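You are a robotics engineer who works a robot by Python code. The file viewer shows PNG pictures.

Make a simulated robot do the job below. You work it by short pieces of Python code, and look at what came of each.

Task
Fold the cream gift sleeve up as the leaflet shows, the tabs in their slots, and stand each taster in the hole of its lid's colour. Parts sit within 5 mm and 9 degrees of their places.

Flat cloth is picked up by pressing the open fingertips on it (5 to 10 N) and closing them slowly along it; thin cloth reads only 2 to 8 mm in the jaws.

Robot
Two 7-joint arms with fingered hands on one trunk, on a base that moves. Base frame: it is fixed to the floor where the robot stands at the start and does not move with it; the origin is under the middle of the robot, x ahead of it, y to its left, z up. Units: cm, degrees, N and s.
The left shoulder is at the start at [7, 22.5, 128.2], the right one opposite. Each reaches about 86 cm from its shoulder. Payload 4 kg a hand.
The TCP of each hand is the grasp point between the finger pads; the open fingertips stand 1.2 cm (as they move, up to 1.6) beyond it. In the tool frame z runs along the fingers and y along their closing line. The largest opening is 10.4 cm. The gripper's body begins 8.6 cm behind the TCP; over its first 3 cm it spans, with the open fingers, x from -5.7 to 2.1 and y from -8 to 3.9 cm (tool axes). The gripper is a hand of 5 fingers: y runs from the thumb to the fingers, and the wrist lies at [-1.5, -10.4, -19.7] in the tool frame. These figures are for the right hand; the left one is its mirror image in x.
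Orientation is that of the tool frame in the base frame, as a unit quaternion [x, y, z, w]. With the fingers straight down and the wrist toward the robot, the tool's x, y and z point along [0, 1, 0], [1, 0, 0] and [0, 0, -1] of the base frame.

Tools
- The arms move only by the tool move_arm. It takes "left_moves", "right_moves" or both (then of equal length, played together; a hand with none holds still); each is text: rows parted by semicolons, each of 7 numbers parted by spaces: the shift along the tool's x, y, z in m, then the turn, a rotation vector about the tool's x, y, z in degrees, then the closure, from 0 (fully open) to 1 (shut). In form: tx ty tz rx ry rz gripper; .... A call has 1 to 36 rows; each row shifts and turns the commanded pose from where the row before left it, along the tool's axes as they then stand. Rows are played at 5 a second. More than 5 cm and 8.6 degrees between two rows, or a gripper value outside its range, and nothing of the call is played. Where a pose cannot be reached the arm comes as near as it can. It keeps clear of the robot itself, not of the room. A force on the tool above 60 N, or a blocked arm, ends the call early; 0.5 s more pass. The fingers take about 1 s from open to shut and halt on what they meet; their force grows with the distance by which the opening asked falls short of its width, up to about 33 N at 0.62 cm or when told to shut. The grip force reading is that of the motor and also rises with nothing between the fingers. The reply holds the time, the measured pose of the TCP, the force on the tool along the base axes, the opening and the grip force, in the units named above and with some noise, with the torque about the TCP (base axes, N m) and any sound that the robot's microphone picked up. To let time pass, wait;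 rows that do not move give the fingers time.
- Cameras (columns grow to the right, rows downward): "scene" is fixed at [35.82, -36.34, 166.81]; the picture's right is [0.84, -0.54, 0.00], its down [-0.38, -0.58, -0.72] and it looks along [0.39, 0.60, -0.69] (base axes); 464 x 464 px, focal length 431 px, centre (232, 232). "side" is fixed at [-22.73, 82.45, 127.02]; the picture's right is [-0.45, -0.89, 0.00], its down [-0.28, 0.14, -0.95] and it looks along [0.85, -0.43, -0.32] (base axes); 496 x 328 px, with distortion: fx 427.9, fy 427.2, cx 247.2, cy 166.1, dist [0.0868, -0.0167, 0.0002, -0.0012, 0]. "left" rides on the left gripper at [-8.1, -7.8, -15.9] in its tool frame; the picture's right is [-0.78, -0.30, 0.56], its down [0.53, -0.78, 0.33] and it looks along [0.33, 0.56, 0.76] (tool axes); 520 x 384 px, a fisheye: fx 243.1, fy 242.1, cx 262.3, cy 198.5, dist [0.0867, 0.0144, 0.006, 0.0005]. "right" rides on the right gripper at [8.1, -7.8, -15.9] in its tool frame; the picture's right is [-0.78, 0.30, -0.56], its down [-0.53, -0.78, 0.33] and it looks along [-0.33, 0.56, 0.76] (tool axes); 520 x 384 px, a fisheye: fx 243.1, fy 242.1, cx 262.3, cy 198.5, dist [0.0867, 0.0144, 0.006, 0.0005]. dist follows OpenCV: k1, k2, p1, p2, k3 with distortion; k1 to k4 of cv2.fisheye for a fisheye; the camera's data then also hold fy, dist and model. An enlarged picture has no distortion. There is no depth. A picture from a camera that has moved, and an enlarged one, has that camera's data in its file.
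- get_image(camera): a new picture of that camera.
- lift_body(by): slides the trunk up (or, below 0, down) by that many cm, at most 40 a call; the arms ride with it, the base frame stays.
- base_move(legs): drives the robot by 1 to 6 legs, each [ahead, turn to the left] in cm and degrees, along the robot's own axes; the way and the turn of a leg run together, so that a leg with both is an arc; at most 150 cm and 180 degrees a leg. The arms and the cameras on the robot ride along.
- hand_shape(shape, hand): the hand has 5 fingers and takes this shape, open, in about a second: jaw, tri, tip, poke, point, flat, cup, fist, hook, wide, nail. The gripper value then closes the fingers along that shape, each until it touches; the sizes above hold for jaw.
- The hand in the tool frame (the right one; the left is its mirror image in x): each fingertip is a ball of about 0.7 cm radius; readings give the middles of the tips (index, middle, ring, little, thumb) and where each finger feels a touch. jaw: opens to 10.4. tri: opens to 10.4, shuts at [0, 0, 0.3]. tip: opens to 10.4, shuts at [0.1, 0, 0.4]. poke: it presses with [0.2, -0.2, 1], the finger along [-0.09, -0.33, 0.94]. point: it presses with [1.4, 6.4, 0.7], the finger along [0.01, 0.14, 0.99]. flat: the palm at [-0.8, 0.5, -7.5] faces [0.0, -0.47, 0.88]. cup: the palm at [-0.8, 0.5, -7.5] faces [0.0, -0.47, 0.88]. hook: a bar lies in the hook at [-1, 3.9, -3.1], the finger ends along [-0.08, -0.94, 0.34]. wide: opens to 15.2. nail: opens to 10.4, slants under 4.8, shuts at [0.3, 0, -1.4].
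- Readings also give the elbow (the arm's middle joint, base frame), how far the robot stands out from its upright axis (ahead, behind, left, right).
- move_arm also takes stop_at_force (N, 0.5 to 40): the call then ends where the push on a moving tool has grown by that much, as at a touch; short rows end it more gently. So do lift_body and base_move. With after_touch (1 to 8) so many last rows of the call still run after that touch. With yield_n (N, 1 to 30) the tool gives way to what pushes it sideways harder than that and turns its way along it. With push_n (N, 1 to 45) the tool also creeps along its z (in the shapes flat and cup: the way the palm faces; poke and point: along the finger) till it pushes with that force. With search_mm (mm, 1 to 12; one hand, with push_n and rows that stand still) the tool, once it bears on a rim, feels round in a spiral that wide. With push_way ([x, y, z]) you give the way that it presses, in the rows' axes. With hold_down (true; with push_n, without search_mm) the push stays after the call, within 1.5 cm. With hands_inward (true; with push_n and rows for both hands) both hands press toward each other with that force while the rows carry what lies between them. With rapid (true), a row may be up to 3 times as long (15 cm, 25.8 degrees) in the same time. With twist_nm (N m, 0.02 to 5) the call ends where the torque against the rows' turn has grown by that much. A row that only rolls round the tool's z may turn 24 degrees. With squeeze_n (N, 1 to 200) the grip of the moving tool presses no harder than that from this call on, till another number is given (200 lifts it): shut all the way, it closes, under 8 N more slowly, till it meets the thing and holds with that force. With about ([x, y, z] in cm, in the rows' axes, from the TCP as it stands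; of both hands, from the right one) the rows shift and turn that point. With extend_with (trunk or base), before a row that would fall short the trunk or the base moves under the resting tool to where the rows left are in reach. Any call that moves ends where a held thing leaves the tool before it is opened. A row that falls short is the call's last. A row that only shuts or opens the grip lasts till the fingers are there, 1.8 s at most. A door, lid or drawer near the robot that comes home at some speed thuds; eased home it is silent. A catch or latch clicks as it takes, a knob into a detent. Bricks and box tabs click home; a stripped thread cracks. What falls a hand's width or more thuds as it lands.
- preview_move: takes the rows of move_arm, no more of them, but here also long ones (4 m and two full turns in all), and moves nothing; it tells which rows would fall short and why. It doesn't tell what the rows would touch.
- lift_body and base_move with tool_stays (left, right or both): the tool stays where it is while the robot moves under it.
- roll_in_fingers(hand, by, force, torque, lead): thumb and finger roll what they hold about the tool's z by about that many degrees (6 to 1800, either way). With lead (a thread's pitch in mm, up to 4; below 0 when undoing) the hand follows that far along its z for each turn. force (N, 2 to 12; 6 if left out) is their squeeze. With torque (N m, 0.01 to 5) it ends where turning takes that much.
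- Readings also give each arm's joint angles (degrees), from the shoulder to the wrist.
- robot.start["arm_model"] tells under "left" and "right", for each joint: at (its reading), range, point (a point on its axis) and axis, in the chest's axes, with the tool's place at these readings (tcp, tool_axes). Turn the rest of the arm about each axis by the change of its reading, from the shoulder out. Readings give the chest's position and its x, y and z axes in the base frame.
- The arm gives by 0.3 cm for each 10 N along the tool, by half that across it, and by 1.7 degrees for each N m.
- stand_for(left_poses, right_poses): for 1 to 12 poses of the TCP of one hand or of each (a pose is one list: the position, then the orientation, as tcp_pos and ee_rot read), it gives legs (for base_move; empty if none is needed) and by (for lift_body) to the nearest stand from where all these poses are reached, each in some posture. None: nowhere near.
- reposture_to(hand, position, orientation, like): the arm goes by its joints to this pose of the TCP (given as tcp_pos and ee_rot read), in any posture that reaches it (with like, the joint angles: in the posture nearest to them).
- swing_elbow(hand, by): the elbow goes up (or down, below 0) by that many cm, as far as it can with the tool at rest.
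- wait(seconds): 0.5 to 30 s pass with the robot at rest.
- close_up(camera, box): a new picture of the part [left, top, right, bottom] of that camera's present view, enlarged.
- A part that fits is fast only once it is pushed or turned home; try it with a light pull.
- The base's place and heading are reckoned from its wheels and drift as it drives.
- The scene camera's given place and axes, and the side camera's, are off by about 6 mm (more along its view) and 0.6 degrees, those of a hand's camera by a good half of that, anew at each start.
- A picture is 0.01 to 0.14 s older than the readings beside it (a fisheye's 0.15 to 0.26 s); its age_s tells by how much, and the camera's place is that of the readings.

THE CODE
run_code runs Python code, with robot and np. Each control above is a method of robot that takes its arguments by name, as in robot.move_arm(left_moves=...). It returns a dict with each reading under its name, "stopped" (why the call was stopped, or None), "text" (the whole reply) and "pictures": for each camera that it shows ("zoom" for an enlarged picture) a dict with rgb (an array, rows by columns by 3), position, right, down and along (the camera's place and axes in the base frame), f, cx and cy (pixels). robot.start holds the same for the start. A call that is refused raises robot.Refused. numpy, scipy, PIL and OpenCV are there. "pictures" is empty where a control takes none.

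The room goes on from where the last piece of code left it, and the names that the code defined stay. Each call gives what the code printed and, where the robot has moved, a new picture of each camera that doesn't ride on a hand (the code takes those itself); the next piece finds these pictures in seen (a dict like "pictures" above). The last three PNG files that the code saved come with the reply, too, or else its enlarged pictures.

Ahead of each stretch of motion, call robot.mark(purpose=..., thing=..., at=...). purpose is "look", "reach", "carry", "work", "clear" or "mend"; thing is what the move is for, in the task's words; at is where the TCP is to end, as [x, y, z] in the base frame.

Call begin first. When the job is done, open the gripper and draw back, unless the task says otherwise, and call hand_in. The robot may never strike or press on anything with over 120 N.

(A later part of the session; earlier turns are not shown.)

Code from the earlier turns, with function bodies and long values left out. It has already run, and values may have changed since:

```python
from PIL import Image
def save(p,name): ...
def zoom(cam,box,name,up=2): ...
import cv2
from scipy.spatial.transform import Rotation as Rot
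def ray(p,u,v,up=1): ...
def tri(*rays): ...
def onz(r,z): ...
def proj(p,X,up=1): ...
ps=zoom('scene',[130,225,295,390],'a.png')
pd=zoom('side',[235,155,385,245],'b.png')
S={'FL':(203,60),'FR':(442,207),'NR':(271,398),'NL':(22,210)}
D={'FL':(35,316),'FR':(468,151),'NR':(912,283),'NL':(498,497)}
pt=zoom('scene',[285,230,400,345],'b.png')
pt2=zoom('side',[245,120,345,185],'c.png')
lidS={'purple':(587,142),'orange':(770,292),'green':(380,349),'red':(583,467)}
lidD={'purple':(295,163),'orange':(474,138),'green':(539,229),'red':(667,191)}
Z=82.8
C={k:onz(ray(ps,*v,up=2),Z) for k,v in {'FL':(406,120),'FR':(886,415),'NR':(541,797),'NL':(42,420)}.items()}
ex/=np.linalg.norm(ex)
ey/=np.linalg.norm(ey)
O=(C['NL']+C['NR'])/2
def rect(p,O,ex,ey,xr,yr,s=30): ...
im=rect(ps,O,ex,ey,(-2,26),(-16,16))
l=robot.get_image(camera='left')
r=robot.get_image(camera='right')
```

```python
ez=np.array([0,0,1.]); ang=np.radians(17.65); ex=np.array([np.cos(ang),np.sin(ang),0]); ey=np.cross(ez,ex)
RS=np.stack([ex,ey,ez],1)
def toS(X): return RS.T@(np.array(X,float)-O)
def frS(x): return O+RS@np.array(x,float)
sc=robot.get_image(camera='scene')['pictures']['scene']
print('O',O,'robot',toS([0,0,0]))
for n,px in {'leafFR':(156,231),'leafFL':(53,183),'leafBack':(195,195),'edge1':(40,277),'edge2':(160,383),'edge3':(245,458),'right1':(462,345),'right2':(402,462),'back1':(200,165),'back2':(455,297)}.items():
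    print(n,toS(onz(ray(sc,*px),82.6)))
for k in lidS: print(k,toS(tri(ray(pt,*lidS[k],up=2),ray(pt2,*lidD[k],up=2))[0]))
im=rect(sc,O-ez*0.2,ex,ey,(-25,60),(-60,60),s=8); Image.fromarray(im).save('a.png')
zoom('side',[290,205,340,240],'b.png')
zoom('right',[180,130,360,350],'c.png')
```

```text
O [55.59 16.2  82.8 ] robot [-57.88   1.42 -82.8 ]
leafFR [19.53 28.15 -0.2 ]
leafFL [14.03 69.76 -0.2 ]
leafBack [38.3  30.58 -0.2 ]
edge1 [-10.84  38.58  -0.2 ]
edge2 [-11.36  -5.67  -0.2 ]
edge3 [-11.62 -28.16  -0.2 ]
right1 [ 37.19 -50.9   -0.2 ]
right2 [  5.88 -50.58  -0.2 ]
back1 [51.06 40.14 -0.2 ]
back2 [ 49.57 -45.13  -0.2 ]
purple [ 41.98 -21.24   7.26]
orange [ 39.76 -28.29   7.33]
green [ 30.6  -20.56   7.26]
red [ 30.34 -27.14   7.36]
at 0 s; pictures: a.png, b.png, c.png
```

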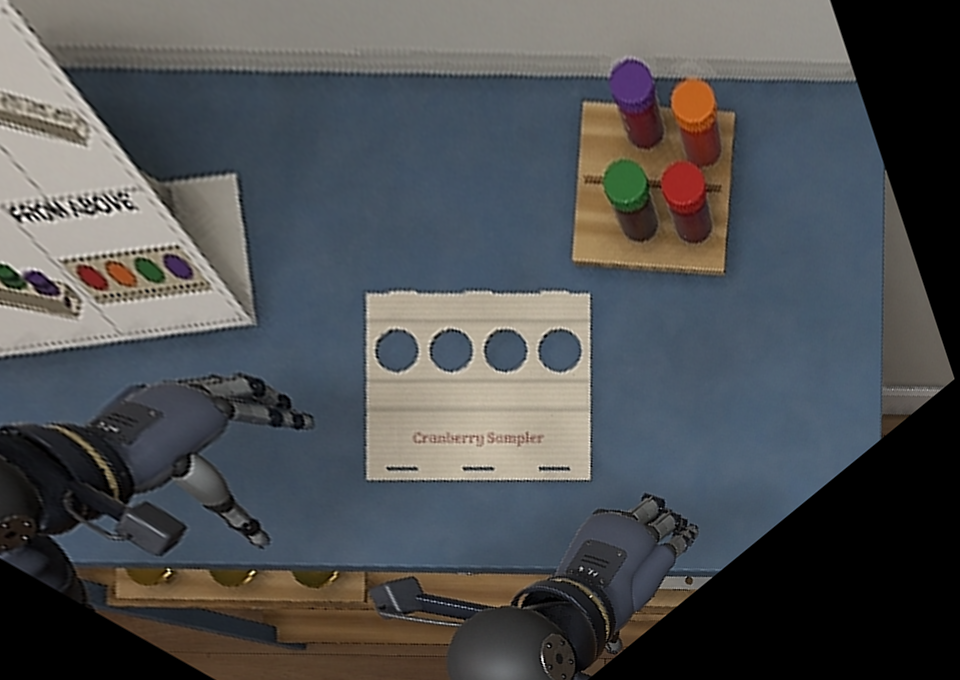

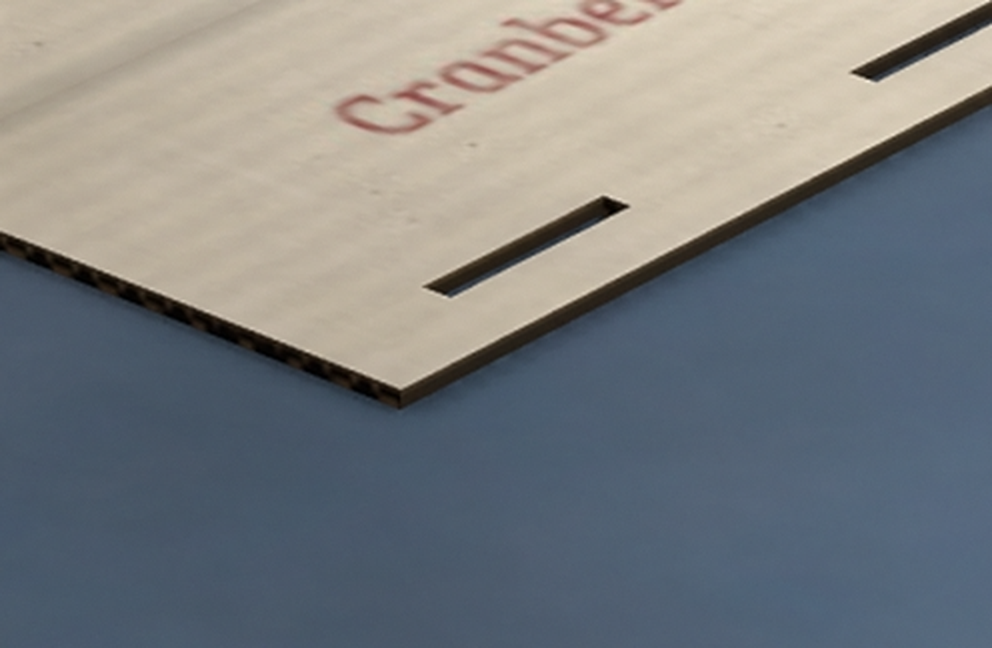

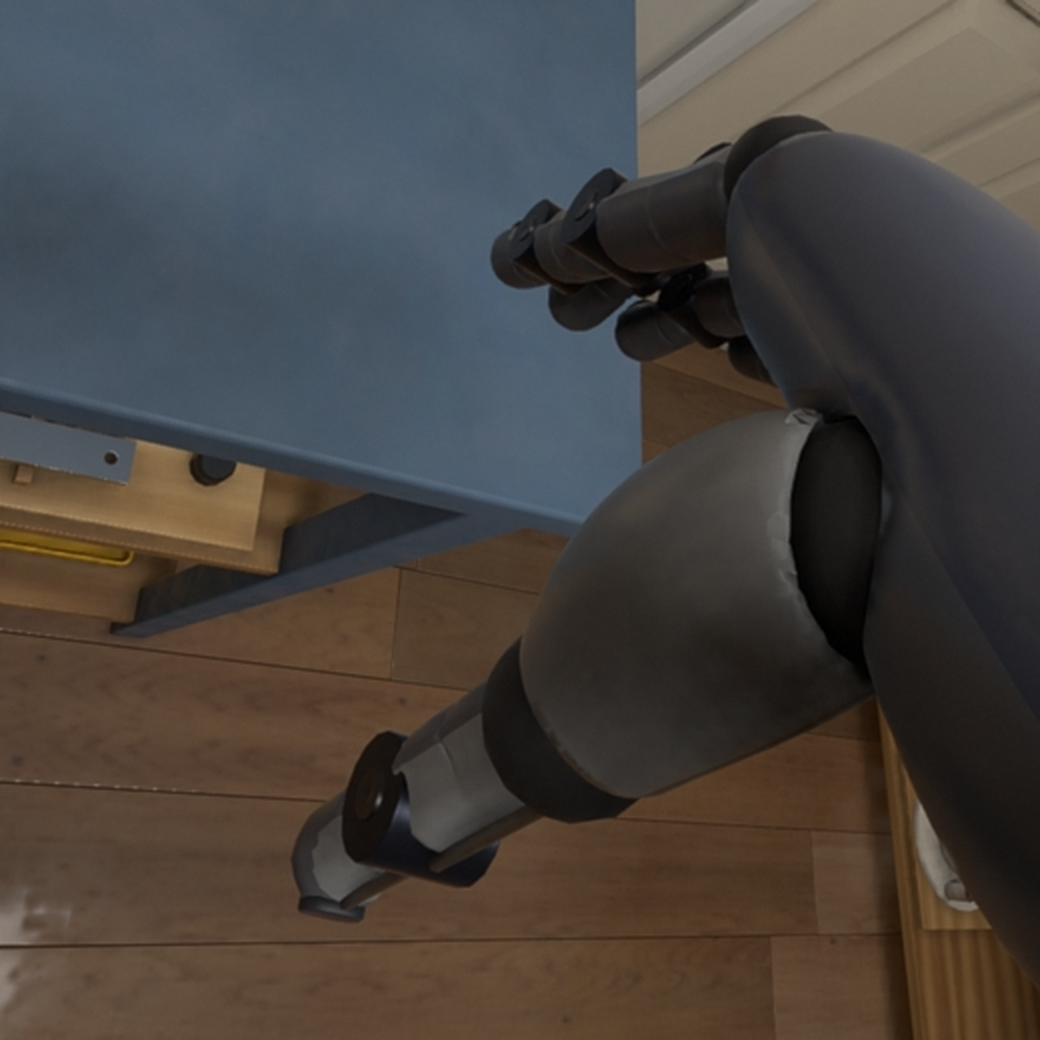

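```python
from scipy.optimize import least_squares
def fray(p,u,v,up=1):
    if p.get('model')!='fisheye': return ray(p,u,v,up)
    if up!=1: u=(u+0.5)/up-0.5; v=(v+0.5)/up-0.5
    x=(u-p['cx'])/p['f'];y=(v-p['cy'])/p['fy'];td=np.hypot(x,y);k=p['dist'];th=td
    for _ in range(30): th=td/(1+k[0]*th**2+k[1]*th**4+k[2]*th**6+k[3]*th**8)*0.5+th*0.5
    d=np.cos(th)*p['along']+np.sin(th)*(x*p['right']+y*p['down'])/max(td,1e-9)
    return np.array(p['position'],float),d/np.linalg.norm(d)
def fproj(p,X,up=1):
    d=np.array(X,float)-p['position']; x=d@p['right'];y=d@p['down'];z=d@p['along']
    if p.get('model')=='fisheye':
        rr=np.hypot(x,y);th=np.arctan2(rr,z);k=p['dist'];td=th*(1+k[0]*th**2+k[1]*th**4+k[2]*th**6+k[3]*th**8)
        a=td*x/np.maximum(rr,1e-9);b=td*y/np.maximum(rr,1e-9)
    else: a=x/z;b=y/z
    return np.stack([(p['cx']+p['f']*a+0.5)*up-0.5,(p['cy']+p.get('fy',p['f'])*b+0.5)*up-0.5],-1)
pl=l['pictures']['left'];pr=r['pictures']['right']
for zz in (15,22,30):
    print(zz,[round(float(np.hypot(*onz(fray(pr,*q,up=2),zz)[:2])),1) for q in [(5,625),(80,607),(160,628),(215,680),(240,750)]],[round(float(np.hypot(*onz(fray(pl,*q,up=2),zz)[:2])),1) for q in [(845,740),(870,645),(940,592),(1030,581)]])
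print('leg foot',toS(onz(fray(pr,362,547,up=2),0)))
AM=robot.start['arm_model']
def fk(h,q):
    m=AM[h];R=np.eye(3);t=np.zeros(3);pts=[]
    for i in range(7):
        a=np.array(m['axis'][i]);a=a/np.linalg.norm(a);p=np.array(m['point'][i])
        pts.append(R@p+t)
        Ri=Rot.from_rotvec(a*np.radians(q[i]-m['at'][i])).as_matrix()
        t=t+R@(p-Ri@p);R=R@Ri
    return R@np.array(m['tcp'])+t,R@np.array(m['tool_axes']).T,pts
def ik(h,P,Rm,q0,chestP,chestR,w=0.002):
    Pc=chestR.T@(P-chestP);Rc=chestR.T@Rm;rg=np.array(AM[h]['range'])
    def f(q):
        p,R,_=fk(h,q);return np.r_[p-Pc,Rot.from_matrix(R@Rc.T).as_rotvec()*30,w*(q-q0)]
    s=least_squares(f,np.clip(q0,rg[:,0]+.01,rg[:,1]-.01),bounds=(rg[:,0],rg[:,1]))
    _,_,pts=fk(h,s.x)
    return s.x,np.linalg.norm(s.fun[:6]),chestR@pts[3]+chestP,chestR@pts[5]+chestP
def Rax(ax,deg): return Rot.from_rotvec(np.array(ax,float)/np.linalg.norm(ax)*np.radians(deg)).as_matrix()
def frame(y,z):
    z=np.array(z,float);z/=np.linalg.norm(z);y=np.array(y,float);y-=z*(y@z);y/=np.linalg.norm(y);return np.stack([np.cross(y,z),y,z],1)
# all in the sleeve frame
Rstd=frame([1,0,0],[0,0,-1]); Rbr=frame([0,-1,0],[0,0,-1])
def flatR(el,yaw=0):
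    # finger direction (tool) fd, palm normal pn -> pointing to -v, el below horizontal
    fd=np.array([0,0.88,0.47]);fd/=np.linalg.norm(fd);pn=np.array([0,-fd[2],fd[1]])
    T=np.stack([np.cross(fd,pn),fd,pn],1)
    e=np.radians(el);W=frame([0,-np.cos(e),-np.sin(e)],[0,np.sin(e),-np.cos(e)])
    return Rax([0,0,1],yaw)@W@T.T
for (cu,cv,hd,cz) in [(-42.5,1,18,116),(-42.5,1,18,120),(-43.5,1,20,114)]:
    cP=np.array([cu,cv,cz-82.8]);cR=Rax([0,0,1],hd);print('stand',cu,cv,hd,cz)
    q=np.array(AM['left']['at']);Rf=flatR(28);s=ik('left',np.array([5,11.5,0.7])-Rf@np.array([1,10.5,-2.5]),Rf,q,cP,cR);print(' hold',s)
    q=np.array(AM['right']['at'])
    for n,P,Rm in [('bridge',[16.1,0,0.4],Rbr),('b60',[12.4,0,6.3],Rax([0,1,0],-55)@Rbr),('behind',[10,0,13],Rstd),('front',[0,0,1.5],Rax([0,1,0],-40)@Rstd),('red',[30.3,-27.1,6],Rstd),('redp',[5,10.1,12],Rstd),('orange',[39.8,-28.3,6],Rstd),('purple',[42,-21.2,6],Rstd),('purp',[5,-10.1,12],Rstd)]:
        s=ik('right',np.array(P,float),Rm,q,cP,cR);q=s[0];print(' ',n,s)
```

```text
15 [26.6, 25.9, 25.7, 25.7, 26.3] [26.1, 27.1, 26.8, 27.0]
22 [25.8, 26.2, 26.5, 26.3, 26.1] [26.2, 27.9, 27.4, 26.6]
30 [25.3, 26.7, 27.5, 27.1, 26.0] [26.5, 28.9, 28.2, 26.4]
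leg foot [-10.09 -47.77 -82.8 ]
stand -42.5 1 18 116
 hold (array([  36.64,    7.6 ,  -23.3 ,   80.98,   59.41, -104.35,  -72.29]), np.float64(0.0018076286862026769), array([-23.88,  34.46,   7.98]), array([ 5.5 , 32.47, 17.88]))
  bridge (array([  38.68,  -23.  ,    8.02,   72.81,  -64.02, -115.  ,   91.38]), np.float64(1.2906416200131468), array([-13.21,   0.14,  10.65]), array([14.93,  9.92, 19.44]))
  b60 (array([  8.19, -15.34, -24.71, 107.29, -74.31, -97.  , 126.01]), np.float64(0.0008348421351724759), array([-25.85,  -7.23,   2.19]), array([-4.61, 10.44, 16.38]))
  behind (array([  27.5 ,  -17.1 ,   -4.65,  125.23,  -31.49, -115.  ,    2.57]), np.float64(0.0027090242125554233), array([-16.43,  -3.83,   6.2 ]), array([-0.44, -1.5 , 32.72]))
  front (array([-15.03,  18.66, -45.31, 131.75, -67.63, -72.84,  66.19]), np.float64(0.0018837912380039483), array([-32.58, -29.13,   2.2 ]), array([-20.67,  -1.5 ,   9.9 ]))
  red (array([ 32.19,  38.37,   2.33,  83.55,  28.  , -82.02,  10.11]), np.float64(0.0019566949551525366), array([ -7.86, -33.02,  12.42]), array([ 19.86, -28.6 ,  25.72]))
  redp (array([  69.74,   23.7 ,  -72.1 ,  119.61,   39.2 , -115.  ,   94.78]), np.float64(0.003870094723890799), array([  2.51, -20.15,  23.07]), array([-5.43,  8.6 , 31.72]))
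  orange (array([ 66.91,  49.92, -56.19,  49.18,  59.64, -55.94,  15.19]), np.float64(0.003098266073201613), array([ -1.31, -34.71,  25.41]), array([ 29.36, -29.8 ,  25.72]))
  purple (array([ 70.98,  40.23, -58.59,  42.58,  54.97, -56.28,  19.36]), np.float64(0.00026913255277339124), array([  1.25, -29.49,  25.63]), array([ 31.56, -22.7 ,  25.72]))
  purp (array([ 58.35,  65.92, -59.13, 142.5 ,  46.07, -98.86,  83.97]), np.float64(0.001679107919926282), array([ -7.12, -42.12,  26.2 ]), array([ -5.44, -11.6 ,  31.72]))
stand -42.5 1 18 120
 hold (array([  34.43,    7.46,  -24.09,   76.91,   57.65, -100.13,  -76.88]), np.float64(0.0019768768414862247), array([-24.8 ,  34.05,  11.17]), array([ 5.5 , 32.47, 17.88]))
  bridge (array([  36.45,  -20.87,    4.94,   69.61,  -58.79, -115.  ,   97.1 ]), np.float64(0.0021237282827993014), array([-13.5 ,  -1.05,  13.55]), array([14.6 , 10.44, 20.12]))
  b60 (array([  6.43, -12.33, -25.65, 103.05, -71.71, -95.92, 133.12]), np.float64(0.0008102844566218432), array([-26.22,  -9.08,   5.56]), array([-4.61, 10.44, 16.38]))
  behind (array([  23.7 ,    0.31,  -14.61,  124.61,  -14.44, -115.  ,   23.08]), np.float64(0.003001167459047576), array([-14.7 , -13.29,   7.77]), array([-0.44, -1.5 , 32.72]))
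  front (array([ -6.25,  27.14, -56.09, 125.13, -65.88, -81.64,  78.97]), np.float64(0.0015714118472592358), array([-26.77, -31.83,   7.14]), array([-20.67,  -1.5 ,   9.9 ]))
  red (array([ 29.39,  45.57,  -8.6 ,  81.37,  34.98, -71.91,  17.87]), np.float64(0.002215703860809869), array([ -9.16, -36.39,  17.86]), array([ 19.86, -28.6 ,  25.72]))
  redp (array([  58.49,   22.37,  -67.94,  118.77,   27.53, -115.  ,   88.51]), np.float64(0.0038756174423174774), array([  0.14, -20.21,  21.54]), array([-5.43,  8.6 , 31.72]))
  orange (array([ 60.55,  46.45, -47.4 ,  45.91,  54.48, -53.61,  12.41]), np.float64(0.003446512235710128), array([ -1.47, -33.42,  26.69]), array([ 29.36, -29.8 ,  25.72]))
  purple (array([ 65.63,  36.93, -50.23,  38.74,  49.35, -53.47,  16.48]), np.float64(0.00032160662674783944), array([  1.  , -28.09,  27.12]), array([ 31.56, -22.7 ,  25.72]))
  purp (array([ 42.03,  63.19, -50.95, 141.4 ,  35.94, -97.79,  80.77]), np.float64(0.001701623613228208), array([ -8.76, -41.94,  25.97]), array([ -5.44, -11.6 ,  31.72]))
stand -43.5 1 20 114
 hold (array([  40.65,    4.31,  -23.82,   77.39,   58.79, -105.89,  -72.36]), np.float64(0.0019233950207557422), array([-23.71,  33.92,   7.39]), array([ 5.5 , 32.47, 17.88]))
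  bridge (array([  41.35,  -23.  ,   12.3 ,   74.06,  -67.61, -115.  ,   87.86]), np.float64(1.353556932601191), array([-13.17,   1.39,   9.58]), array([15.03,  9.89, 19.44]))
  b60 (array([  9.8 , -16.9 , -20.98, 109.41, -75.62, -96.3 , 121.9 ]), np.float64(0.000861289919107096), array([-26.  ,  -5.64,   0.62]), array([-4.61, 10.44, 16.38]))
  behind (array([  31.85,  -21.08,    1.34,  125.06,  -36.72, -115.  ,   -4.35]), np.float64(0.0026529235793577967), array([-16.41,  -0.5 ,   6.1 ]), array([-0.44, -1.5 , 32.72]))
  front (array([-18.31,  14.29, -39.04, 135.2 , -66.47, -69.19,  59.89]), np.float64(0.0020337250172251554), array([-35.01, -27.23,   0.06]), array([-20.67,  -1.5 ,   9.9 ]))
  red (array([ 33.82,  36.89,   8.23,  83.06,  25.02, -85.76,   6.12]), np.float64(0.0019009451931531875), array([ -7.12, -31.04,  10.53]), array([ 19.86, -28.6 ,  25.72]))
  redp (array([  73.33,   26.72,  -71.46,  119.97,   43.47, -115.  ,   95.44]), np.float64(0.00389987169021141), array([  2.73, -20.11,  23.13]), array([-5.43,  8.6 , 31.72]))
  orange (array([ 69.3 ,  52.19, -57.18,  48.14,  61.52, -57.21,  13.99]), np.float64(0.0031515810298127136), array([ -1.36, -34.26,  24.61]), array([ 29.36, -29.8 ,  25.72]))
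  purple (array([ 73.28,  42.5 , -59.56,  41.63,  56.91, -57.47,  18.16]), np.float64(0.00027543675204629584), array([  1.17, -29.07,  24.85]), array([ 31.56, -22.7 ,  25.72]))
  purp (array([ 63.85,  69.72, -60.13, 142.19,  51.21, -98.06,  83.92]), np.float64(0.0016892710099224815), array([ -7.42, -42.13,  26.35]), array([ -5.44, -11.6 ,  31.72]))
at 0 s; pictures: none, as the robot has not moved
```

```python
from scipy.spatial.transform import Slerp
ST={}
def upd(r):
    ST.update({k:v for k,v in r.items() if k not in('pictures','text')}); return r
upd(robot.start)
def pose(h):  # in the sleeve frame
    return toS(ST[h+'_tcp_pos']),RS.T@Rot.from_quat(ST[h+'_ee_rot']).as_matrix()
def tips(h):
    P,R=pose(h);return P+np.array(ST[h+'_fingertips'])@R.T
def mkrows(start,poses,grips):
    P,R=start;out=[]
    if np.isscalar(grips): grips=[grips]*len(poses)
    for (p,Rm),g in zip(poses,grips):
        t=R.T@(np.array(p)-P)/100;rv=np.degrees(Rot.from_matrix(R.T@Rm).as_rotvec())
        out.append('%.5f %.5f %.5f %.3f %.3f %.3f %.3f'%(*t,*rv,g));P,R=np.array(p,float),Rm
    return '; '.join(out)
def show(r,hs=('left','right')):
    upd(r);print('t',r.get('time_s'),'stopped:',r.get('stopped'))
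    for h in hs:
        P,R=pose(h);print(h,'P',P,'z',R[:,2],'y',R[:,1],'F',RS.T@np.array(ST[h+'_contact_force']),'T',RS.T@np.array(ST[h+'_wrist_torque']),'w',ST[h+'_width'],'g',ST[h+'_grasp_force'],'elbow',toS(ST[h+'_elbow']),'q',np.round(ST[h+'_joint angles']))
    known=('time_s','tcp_pos','ee_rot','contact_force:','wrist_torque:','_width','grasp_force','_shape','fingertips','joint angles','_elbow','trunk travel','robot x','stands out','chest ')
    for ln in r['text'].split('\n'):
        if not any(k in ln for k in known): print('  |',ln)
robot.mark(purpose='reach',thing='cream gift sleeve',at=[float(x) for x in frS([5,2,21])])
r=robot.base_move(legs=[[15.2,36]]);show(r);print(r['text'])
r=robot.hand_shape(shape='flat',hand='left');upd(r);print(r['left_fingertips'])
r=robot.hand_shape(shape='nail',hand='right');upd(r);print(r['right_fingertips'])
print(toS([*r['robot x, y, heading'][:2],0]))
def cam(h,name=None,up=2):
    p=robot.get_image(camera=h)['pictures'][h]
    if name: Image.fromarray(p['rgb']).resize((p['rgb'].shape[1]*up,p['rgb'].shape[0]*up),Image.LANCZOS).save(name)
    return p
pl1=cam('left','a.png');pr1=cam('right','b.png')
```

```text
t 2.3 stopped: None
left P [-6.47 35.81 20.78] z [ 0.  0. -1.] y [0.95 0.32 0.  ] F [ 0.75  0.39 -1.1 ] T [-0.02  0.02 -0.01] w 10.37 g 0.1 elbow [-36.61  42.28  18.  ] q [  20.   26.  -14.  135.   21. -109.   30.]
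right P [ 5.24  2.95 21.53] z [ 0.  0. -1.] y [0.95 0.32 0.  ] F [-1.1  -0.17  0.  ] T [-0.02  0.01 -0.02] w 10.36 g 0.0 elbow [-12.94 -18.42  16.47] q [  24.   12.  -22.  132.    6. -115.   27.]
time_s: 2.3
left_tcp_pos: [38.57, 48.36, 103.58]
left_ee_rot: [0.451, 0.892, 0.0, 0.0]
left_contact_force: [0.6, 0.6, -1.1]
left_wrist_torque: [-0.02, 0.01, -0.01]
left_width: 10.37
left_grasp_force: 0.1
left_shape: jaw
left_fingertips: [[-0.6, 5.85, 0.27], [1.19, 5.91, 0.31], [2.8, 6.01, -0.05], [4.22, 5.74, -1.92], [-0.06, -5.86, 0.21]]
left_joint angles: [19.6, 26.1, -14.2, 134.7, 20.6, -108.9, 29.5]
left_elbow: [7.88, 45.39, 100.8]
right_tcp_pos: [59.69, 20.6, 104.33]
right_ee_rot: [0.452, 0.892, 0.0, 0.0]
right_contact_force: [-1.0, -0.5, 0.0]
right_wrist_torque: [-0.02, 0.0, -0.02]
right_width: 10.36
right_grasp_force: 0.0
right_shape: jaw
right_fingertips: [[0.59, 5.76, 0.35], [-1.12, 5.86, 0.39], [-2.8, 5.94, 0.06], [-4.32, 5.76, -1.94], [-0.05, -5.92, 0.2]]
right_joint angles: [23.8, 11.5, -22.2, 131.9, 5.9, -115.2, 26.9]
right_elbow: [48.85, -5.28, 99.27]
trunk travel left (down, up): [-77.7, 16.3]
robot x, y, heading: [14.47, 4.96, 36.6]
stands out: [53.6, 27.0, 43.5, 34.9]
chest position: [14.42, 4.63, 128.28]
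chest axes: [[0.8064, 0.5913, 0.0006], [-0.5913, 0.8064, 0.0006], [-0.0001, -0.0008, 1.0]]
[[-1.15, 9.42, -2.22], [1.02, 10.29, -1.68], [3.25, 9.45, -2.0], [5.3, 7.29, -3.25], [-4.81, 5.23, -4.53]]
[[-0.05, 5.83, 0.28], [-0.88, -0.29, -4.53], [-2.42, -0.65, -4.9], [-3.67, -0.88, -5.56], [-0.05, -5.92, 0.2]]
[-42.59   1.76 -82.8 ]
at 4 s; pictures: scene, side, a.png, b.png
```

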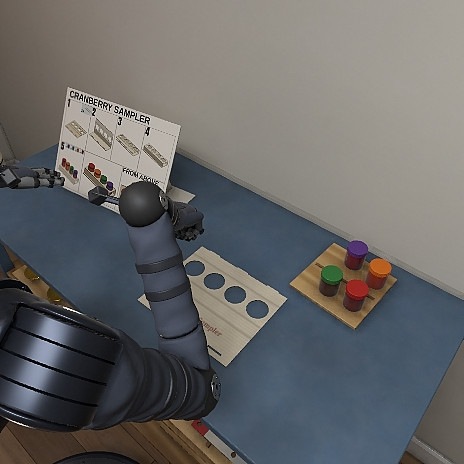

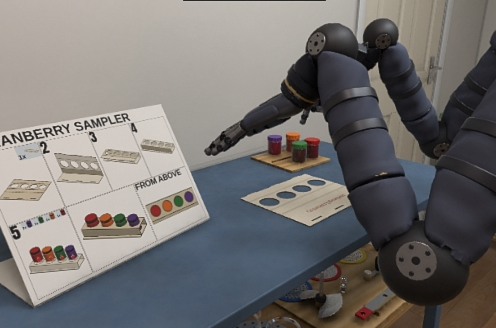

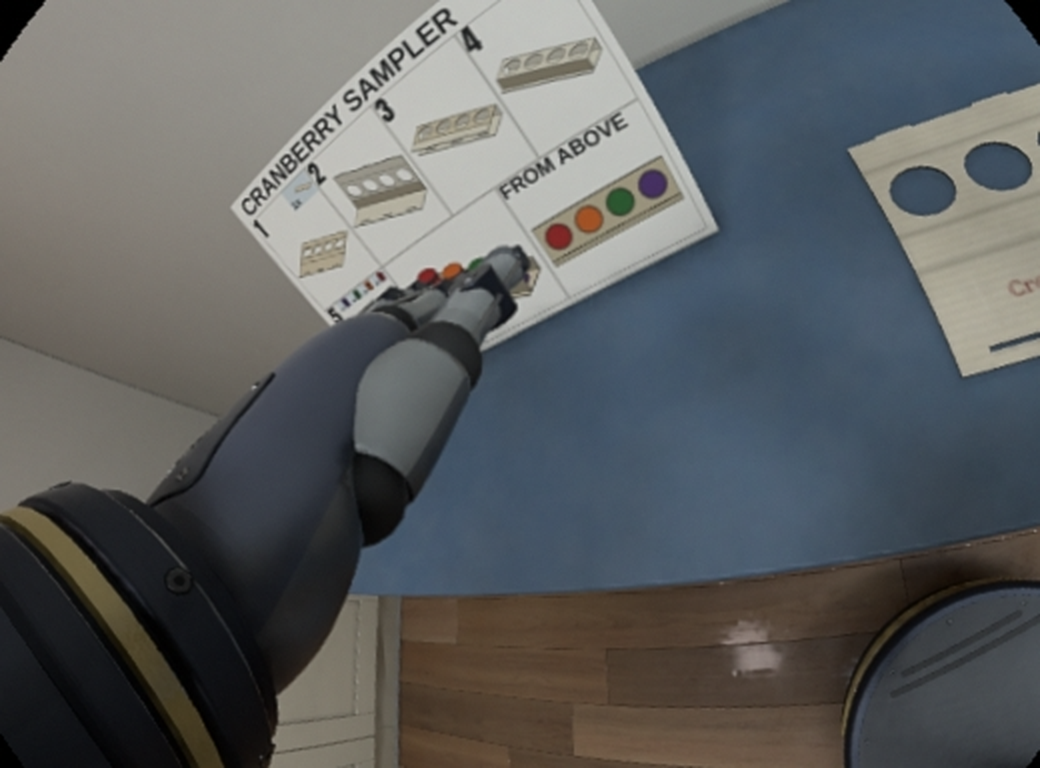

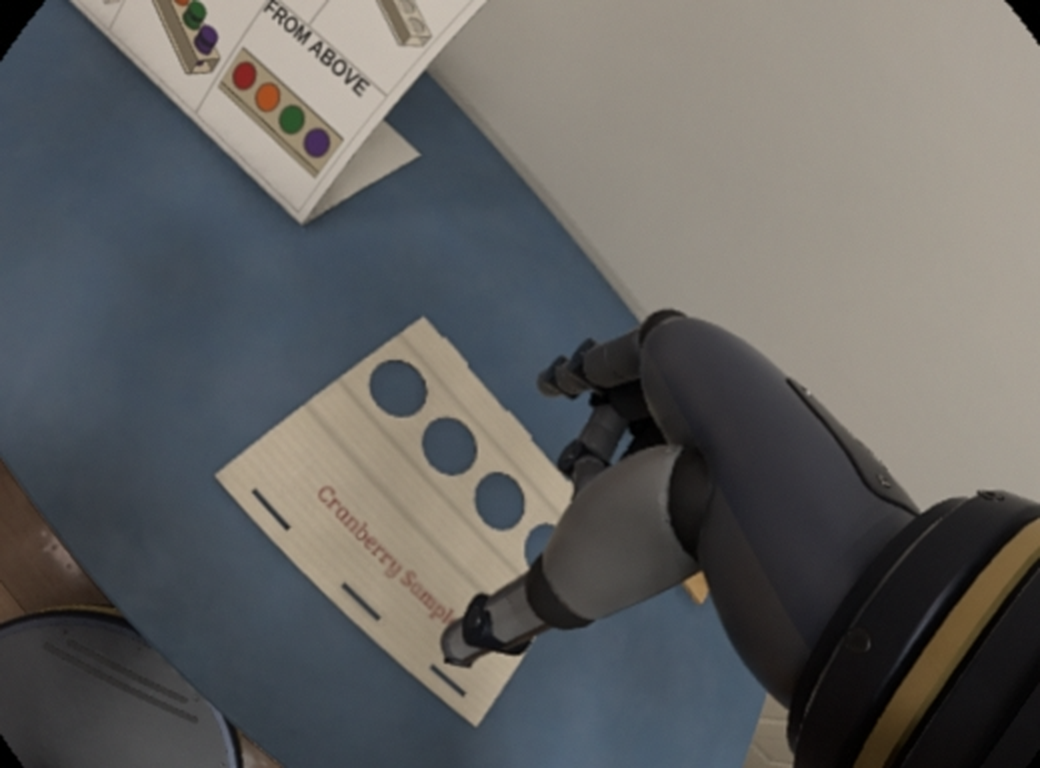

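```python
from scipy.ndimage import map_coordinates, gaussian_filter
def toolpose(h): return np.array(ST[h+'_tcp_pos'],float),Rot.from_quat(ST[h+'_ee_rot']).as_matrix()
CAL={k:np.zeros(6) for k in('left','right','scene','side')}
def corr(p,name,c=None):
    # correction is given in the axes of the un-zoomed camera, p['B']
    c=CAL[name] if c is None else c;B=p['B'];dR=Rot.from_rotvec(B@np.radians(c[3:])).as_matrix()
    q=dict(p);q['position']=p['position']+B@c[:3]
    for k in('right','down','along'): q[k]=dR@p[k]
    return q
def tag(p,name):
    p['B']=np.stack([p['right'],p['down'],p['along']],1);p['name']=name;return p
def zcam(name,box,fn=None,up=2):
    p=robot.close_up(camera=name,box=[int(b) for b in box])['pictures']['zoom'];tag(p,name)
    if fn: Image.fromarray(p['rgb']).resize((p['rgb'].shape[1]*up,p['rgb'].shape[0]*up),Image.LANCZOS).save(fn)
    return p
z1=zcam('right',[95,145,305,375],'a.png');print({k:v for k,v in z1.items() if k not in('rgb',)});print(pr1['along'],z1['rgb'].shape)
z2=zcam('left',[410,30,520,200],'b.png');print({k:v for k,v in z2.items() if k not in('rgb',)});print(pl1['along'])
```

```text
{'position': array([ 48.53,  22.72, 120.08]), 'right': array([ 0.7 , -0.45,  0.56]), 'down': array([-0.31, -0.89, -0.33]), 'along': array([ 0.65,  0.06, -0.76]), 'f': 429.4, 'cx': 410.4, 'cy': 108.4, 'age_s': 0.19, 'B': array([[ 0.7 , -0.31,  0.65],
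       [-0.45, -0.89,  0.06],
       [ 0.56, -0.33, -0.76]]), 'name': 'right'}
[ 0.65  0.06 -0.76] (520, 520, 3)
{'position': array([ 37.14,  37.19, 119.34]), 'right': array([ 0.22, -0.8 , -0.56]), 'down': array([-0.94, -0.03, -0.33]), 'along': array([ 0.25,  0.6 , -0.76]), 'f': 465.7, 'cx': -288.8, 'cy': 516.0, 'age_s': 0.22, 'B': array([[ 0.22, -0.94,  0.25],
       [-0.8 , -0.03,  0.6 ],
       [-0.56, -0.33, -0.76]]), 'name': 'left'}
[ 0.25  0.6  -0.76]
at 4 s; pictures: a.png, b.png
```

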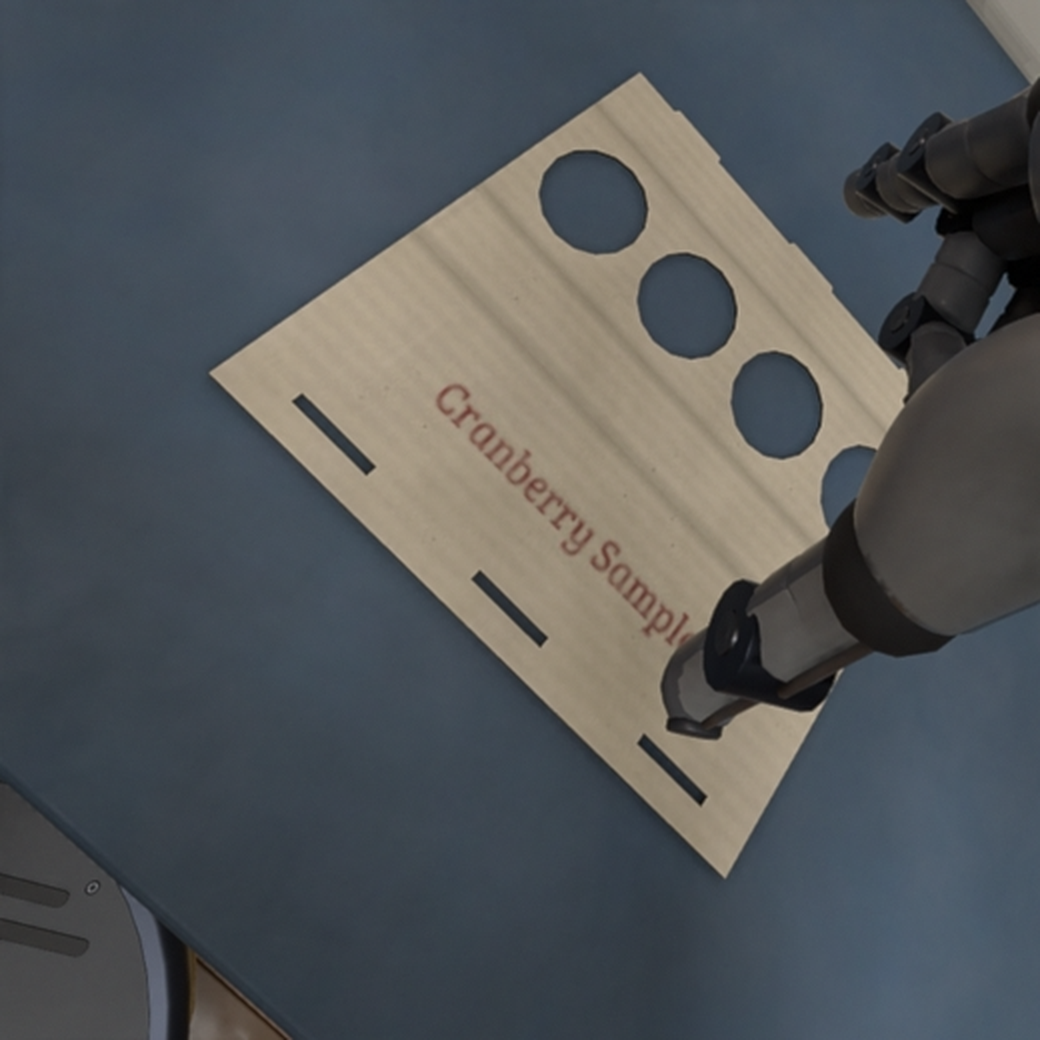

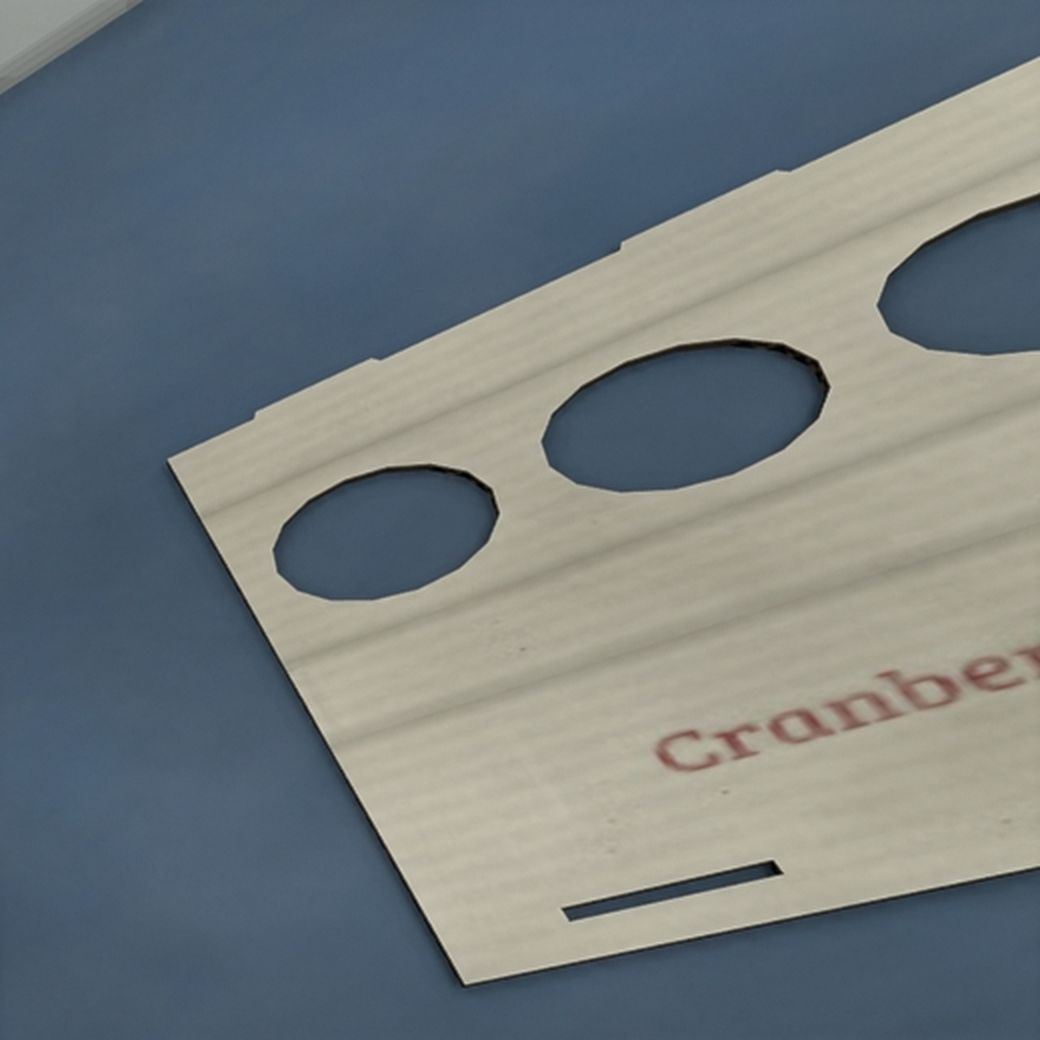

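```python
DIM=dict(L=23.2,W=13.93,hu=16.1,hr=2.68,hp=6.75,su=1.35,sw=0.22,sp=9.45)
DK=list(DIM)
def model(d):
    P=[];N=[]
    for v in np.linspace(-.95,.95,24): P.append([0,v*d['W']]);N.append([-1,0])
    for v in (-13,-12.2,-6.5,-5,-3.5,3.5,5,6.5,12.2,13): P.append([d['L'],v]);N.append([1,0])
    for u in np.linspace(.03,.97,20):
        for s in(-1,1): P.append([u*d['L'],s*d['W']]);N.append([0,s])
    for k in(-1.5,-.5,.5,1.5):
        for a in (np.arange(16)+.5)*np.pi/8:
            c,s=np.cos(a),np.sin(a);P.append([d['hu']+d['hr']*c,k*d['hp']+d['hr']*s]);N.append([-c,-s])
    P=np.array(P);N=np.array(N,float)
    return np.c_[P,np.zeros(len(P))],np.c_[N,np.zeros(len(P))]
def findedges(q,X,Nw,win,chan=None,thr=25,inside=None):
    img=gaussian_filter(q['rgb'].astype(float),(0.6,0.6,0));ch=img[...,0] if chan is None else chan(img)
    a=fproj(q,X);T=np.cross(Nw,ez) if Nw.ndim==2 else Nw[1];Nn=Nw if Nw.ndim==2 else Nw[0]
    t=fproj(q,X+0.05*T)-a;t/=np.linalg.norm(t,axis=1)[:,None];n=np.c_[t[:,1],-t[:,0]]
    n*=np.sign(np.sum(n*(fproj(q,X+0.05*Nn)-a),1))[:,None]
    s=np.arange(-win-2,win+2.01,0.25);out=[];H,W=ch.shape
    for i in range(len(X)):
        pts=a[i]+s[:,None]*n[i]
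        if pts.min()<1 or pts[:,0].max()>W-2 or pts[:,1].max()>H-2: continue
        val=map_coordinates(ch,[pts[:,1],pts[:,0]],order=1);g=val[:-8]-val[8:];j=np.argmax(g)
        if g[j]<thr or j in(0,len(g)-1): continue
        dj=0.5*(g[j-1]-g[j+1])/(g[j-1]-2*g[j]+g[j+1]-1e-9);so=s[j+4]+dj*0.25
        pin=a[i]+(so-2)*n[i];col=img[int(round(pin[1])),int(round(pin[0]))]
        if inside is None:
            if not(col[0]>95 and col[0]>col[2]+6): continue
        elif not inside(col): continue
        out.append((i,a[i]+so*n[i],n[i]))
    return np.array([o[0] for o in out],int),np.array([o[1] for o in out]).reshape(-1,2),np.array([o[2] for o in out]).reshape(-1,2)
for p,n in[(ps,'scene'),(pd,'side'),(pl,'left'),(pr,'right'),(pl1,'left'),(pr1,'right')]: tag(p,n)
VIEWS=[(ps,0),(pd,0),(pl,0),(pr,0),(z1,1),(z2,1),(pr1,1)]
def sheetW(x,X): # x: u,v,w,yaw in the nominal sleeve frame
    Rz=RS@Rax(ez,x[3]) if abs(x[3])>0 else RS
    return frS(x[:3])+X@Rz.T,Rz
def unpack(x):
    return x[0:4],x[4:8],dict(zip(DK,x[8:16])),{k:x[16+6*i:22+6*i] for i,k in enumerate(CAL)}
x0=np.r_[np.zeros(8),[DIM[k] for k in DK],np.zeros(24)]
def bundle(x,views,wins,extra=None):
    for win in wins:
        a,b,d,c=unpack(x);X,N=model(d);E=[]
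        for p,g in views:
            Xw,Rz=sheetW((a,b)[g],X);q=corr(p,p['name'],c[p['name']])
            sc_=q['f']/np.linalg.norm(Xw.mean(0)-q['position'])
            E.append(findedges(q,Xw,N@Rz.T,max(2,win*sc_)))
        def f(x):
            a,b,d,c=unpack(x);X,N=model(d);res=[]
            for (p,g),(i,e,n) in zip(views,E):
                if len(i)==0: continue
                Xw,Rz=sheetW((a,b)[g],X);q=corr(p,p['name'],c[p['name']])
                rr=np.sum((fproj(q,Xw[i])-e)*n,1)/0.4
                res.append(np.sign(rr)*np.sqrt(2*np.log1p(rr**2/2))*0.35)
            res.append((a-b)/np.array([.6,.6,.05,.8]))
            res.append((x[8:16]-x0[8:16])/0.5)
            for k in c: res.append(c[k]/(np.array([.2,.2,.2,.25,.25,.25]) if k in('left','right') else np.array([.4,.4,.7,.4,.4,.4])))
            if extra: res.append(extra(x))
            return np.concatenate(res)
        s=least_squares(f,x);x=s.x
    a,b,d,c=unpack(x);X,N=model(d)
    for (p,g),(i,e,n) in zip(views,E):
        Xw,Rz=sheetW((a,b)[g],X);rr=np.sum((fproj(corr(p,p['name'],c[p['name']]),Xw[i])-e)*n,1);print(p['name'],g,len(i),'med px %.2f'%np.median(abs(rr)))
    sd=np.sqrt(np.diag(np.linalg.inv(s.jac.T@s.jac)))
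    print('before',a,'now',b,'sd',sd[4:8]);print({k:round(float(v),2) for k,v in d.items()});print(c)
    return x
xb=bundle(x0,VIEWS,[1.2,0.8,0.5,0.3,0.2])
```

```text
scene 0 138 med px 0.08
side 0 138 med px 0.11
left 0 124 med px 0.11
right 0 127 med px 0.14
right 1 113 med px 0.10
left 1 75 med px 0.15
right 1 112 med px 0.24
before [ 0.06 -0.17 -0.06  0.12] now [ 0.17 -0.02 -0.04  0.16] sd [0.17 0.17 0.23 0.16]
{'L': 23.32, 'W': 13.93, 'hu': 16.17, 'hr': 2.67, 'hp': 6.76, 'su': 1.35, 'sw': 0.22, 'sp': 9.45}
{'left': array([-0.18,  0.23,  0.06, -0.13,  0.03, -0.08]), 'right': array([ 0.22,  0.13,  0.14,  0.18, -0.14,  0.22]), 'scene': array([-0.16,  0.06, -0.08,  0.03,  0.17, -0.19]), 'side': array([-0.12, -0.33,  0.63, -0.04, -0.21,  0.19])}
at 4 s; pictures: none, as the robot has not moved
```

```python
a_,b_,d_,c_=unpack(xb);CAL.update({k:v.copy() for k,v in c_.items()})
O0,RS0=O.copy(),RS.copy()
def setframe(b):
    global O,RS,ex,ey
    O=frS(b[:3]);RS=RS@Rax(ez,b[3]);ex,ey=RS[:,0].copy(),RS[:,1].copy()
setframe(b_)
im=rect(corr(z1,'right'),O,ex,ey,(-1,25),(-15,15),s=40)
uu=25-np.arange(im.shape[0])/40;g=im[...,0].astype(float)
prof=g[:,int((15-7.0)*40):int((15-6.5)*40)].mean(1);prof2=g[:,int((15-13.6)*40):int((15-13.1)*40)].mean(1)
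for lo,hi in[(8,9.5),(11.7,13),(19.2,20.6)]:
    m=(uu>lo)&(uu<hi);print([round(float(uu[m][np.argmin(gaussian_filter(pp,4)[m])]),2) for pp in(prof,prof2)])
sl=g[:,int((15-10.5)*40):int((15-8.5)*40)].mean(1);dk=sl<(sl[(uu>2)&(uu<3)].mean()+sl[(uu>1.3)&(uu<1.4)].mean())/2
print('edges along u at v=9.5',uu[1:][dk[1:]!=dk[:-1]])
from scipy.interpolate import CubicSpline, PchipInterpolator
def ease(n):
    t=np.arange(1,n+1)/n;return t*t*(3-2*t)*0.7+0.3*t
def path(keys,n,ref=np.zeros(3),ts=None,easing=True):
    # keys: list of (P_tcp,R); the point ref (tool axes) follows a smooth curve
    Q=np.array([P+R@ref for P,R in keys]);Rs=Rot.from_matrix(np.array([R for P,R in keys]))
    if ts is None:
        d=np.linalg.norm(np.diff(Q,axis=0),axis=1)+np.degrees((Rs[:-1].inv()*Rs[1:]).magnitude())*0.15+1e-3
        ts=np.r_[0,np.cumsum(d)]/d.sum()
    t=np.clip(ease(n) if easing else np.arange(1,n+1)/n,0,1);q=PchipInterpolator(ts,Q)(t);rr=Slerp(ts,Rs)(t).as_matrix()
    return [(q[i]-rr[i]@ref,rr[i]) for i in range(n)]
def check(start,poses):
    P,R=start;mt=mr=0
    for p,Rm in poses: mt=max(mt,np.linalg.norm(p-P));mr=max(mr,np.degrees(Rot.from_matrix(R.T@Rm).magnitude()));P,R=p,Rm
    return round(mt,2),round(mr,2)
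FT=np.array(ST['left_fingertips']);fd=np.array([0,0.88,0.47]);fd/=np.linalg.norm(fd)
def holdpose(el,yaw,roll,tip):
    R=flatR(el,yaw);R=Rax(R@fd,roll)@R;return np.array(tip)-R@FT[1],R
for roll in(-12,0,12):
    P,R=holdpose(33,8,roll,[5.35,11.7,0.7]);T=P+FT@R.T;dv=R@fd
    print(roll,'tips\n',T,'\n at end plane',[t+dv*(13.93-t[1])/dv[1] for t in T[:3]])
```

```text
[8.8, 8.8]
[12.4, 12.45]
[19.88, 19.9]
edges along u at v=9.5 [23.62 18.77 13.6   1.6   1.18 -0.02]
-12 tips
 [[ 2.85 12.43  1.32]
 [ 5.35 11.7   0.7 ]
 [ 7.25 13.06  0.77]
 [ 8.87 15.96  1.45]
 [-0.42 15.11  4.7 ]] 
 at end plane [array([ 2.64, 13.93,  2.3 ]), array([ 5.04, 13.93,  2.16]), array([ 7.13, 13.93,  1.34])]
0 tips
 [[ 2.88 12.7   0.9 ]
 [ 5.35 11.7   0.7 ]
 [ 7.35 12.83  1.14]
 [ 9.14 15.52  2.18]
 [-0.61 15.69  3.77]] 
 at end plane [array([ 2.7 , 13.93,  1.71]), array([ 5.04, 13.93,  2.16]), array([ 7.2 , 13.93,  1.86])]
12 tips
 [[ 3.01 12.98  0.51]
 [ 5.35 11.7   0.7 ]
 [ 7.36 12.59  1.52]
 [ 9.22 15.04  2.94]
 [-0.58 16.31  2.84]] 
 at end plane [array([ 2.87, 13.93,  1.14]), array([ 5.04, 13.93,  2.16]), array([ 7.17, 13.93,  2.4 ])]
at 4 s; pictures: none, as the robot has not moved
```

```python
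H1,H2,H3,LE,LT=8.8,12.42,19.89,23.3,23.62
PLh,RLh=holdpose(33,8,-10,[5.75,11.7,0.7])
RB=frame([0,1,0],[0,0,-1])
sl_,sr_=pose('left'),pose('right')
n=20
kl=path([sl_,(PLh+np.array([0,0,1.0]),RLh)],n,ref=FT[1])
kr=path([sr_,(np.array([16.17+0.15,0,2.6]),RB)],n)
print(check(sl_,kl),check(sr_,kr))
gr=list(np.linspace(0,0.72,n-4))+[0.72]*4
L_=mkrows(sl_,kl,0);R_=mkrows(sr_,kr,gr)
pv=robot.preview_move(left_moves=L_,right_moves=R_);print(pv['text'] if isinstance(pv,dict) else pv)
print(pv.keys())
```

```text
(np.float64(1.83), np.float64(6.45)) (np.float64(1.49), np.float64(4.82))
every row is in reach
left fingertips at the last pose, as now bent (base frame): [[55.1, 29.0, 84.9], [57.7, 29.0, 84.4], [59.2, 30.8, 84.5], [59.9, 34.1, 85.4], [51.1, 30.6, 88.3]]
right fingertips at the last pose, as now bent (base frame): [[69.5, 26.7, 85.0], [72.3, 21.1, 89.9], [73.9, 21.3, 90.2], [75.1, 21.5, 90.9], [73.1, 15.6, 85.1]]
dict_keys(['stopped', 'text', 'every row is in reach', 'left fingertips at the last pose, as now bent (base frame)', 'right fingertips at the last pose, as now bent (base frame)', 'pictures'])
at 4 s; pictures: scene, side
```

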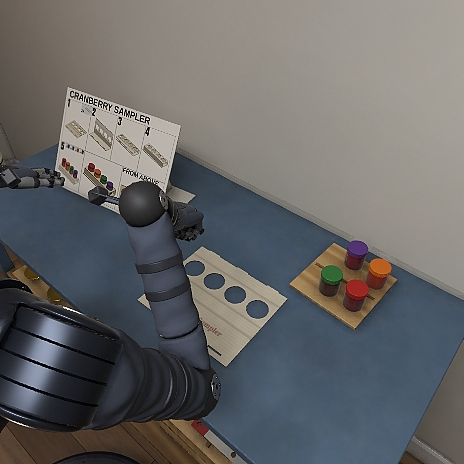

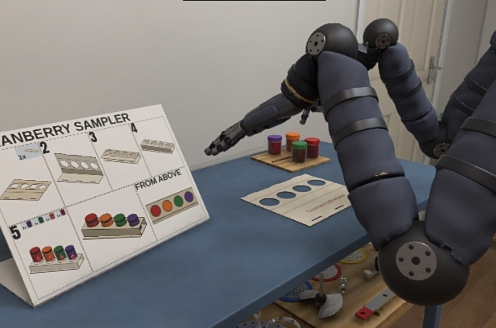

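```python
robot.mark(purpose='reach',thing='cream gift sleeve',at=[float(x) for x in frS(kr[-1][0])])
r=robot.move_arm(left_moves=L_,right_moves=R_);show(r)
CMD={'left':kl[-1],'right':kr[-1]}
print(tips('left'));print(tips('right'));print(ST['right_fingertips'])
pl2=tag(cam('left','a.png'),'left');pr2=tag(cam('right','b.png'),'right')
z3=zcam('right',[180,190,300,310],'c.png')
```

```text
t 8.6 stopped: None
left P [ 2.06 21.8   0.73] z [-0.16  0.06 -0.99] y [ 0.22 -0.97 -0.09] F [-0.98 -0.42  0.8 ] T [0.   0.01 0.  ] w 0.0 g 0.0 elbow [-25.87  37.41  20.09] q [ 36.  13. -40.  72.  63. -86. -60.]
right P [16.43  0.14  2.33] z [-0. -0. -1.] y [-0.  1. -0.] F [-0.39  1.07 -0.5 ] T [-0.    0.02 -0.03] w 2.97 g 0.0 elbow [ -9.43 -24.79  20.02] q [ 29.  25. -20.  76.  64. -78. -61.]
  | left joints allow a turn about the tool's z of: [70.0, -120.0]
  | right joints allow a turn about the tool's z of: [120.0, -110.0]
[[ 3.41 12.47  1.86]
 [ 5.84 11.59  1.59]
 [ 7.76 12.92  1.73]
 [ 9.44 15.73  2.52]
 [ 0.2  15.19  5.42]]
[[16.21  2.36  3.69]
 [17.33 -0.35  6.93]
 [18.97 -0.52  7.83]
 [20.01 -0.68  8.49]
 [16.22 -2.1   3.87]]
[[0.22, 2.22, -1.36], [-0.88, -0.49, -4.61], [-2.52, -0.67, -5.51], [-3.55, -0.83, -6.18], [0.22, -2.24, -1.54]]
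at 9 s; pictures: scene, side, a.png, b.png, c.png
```

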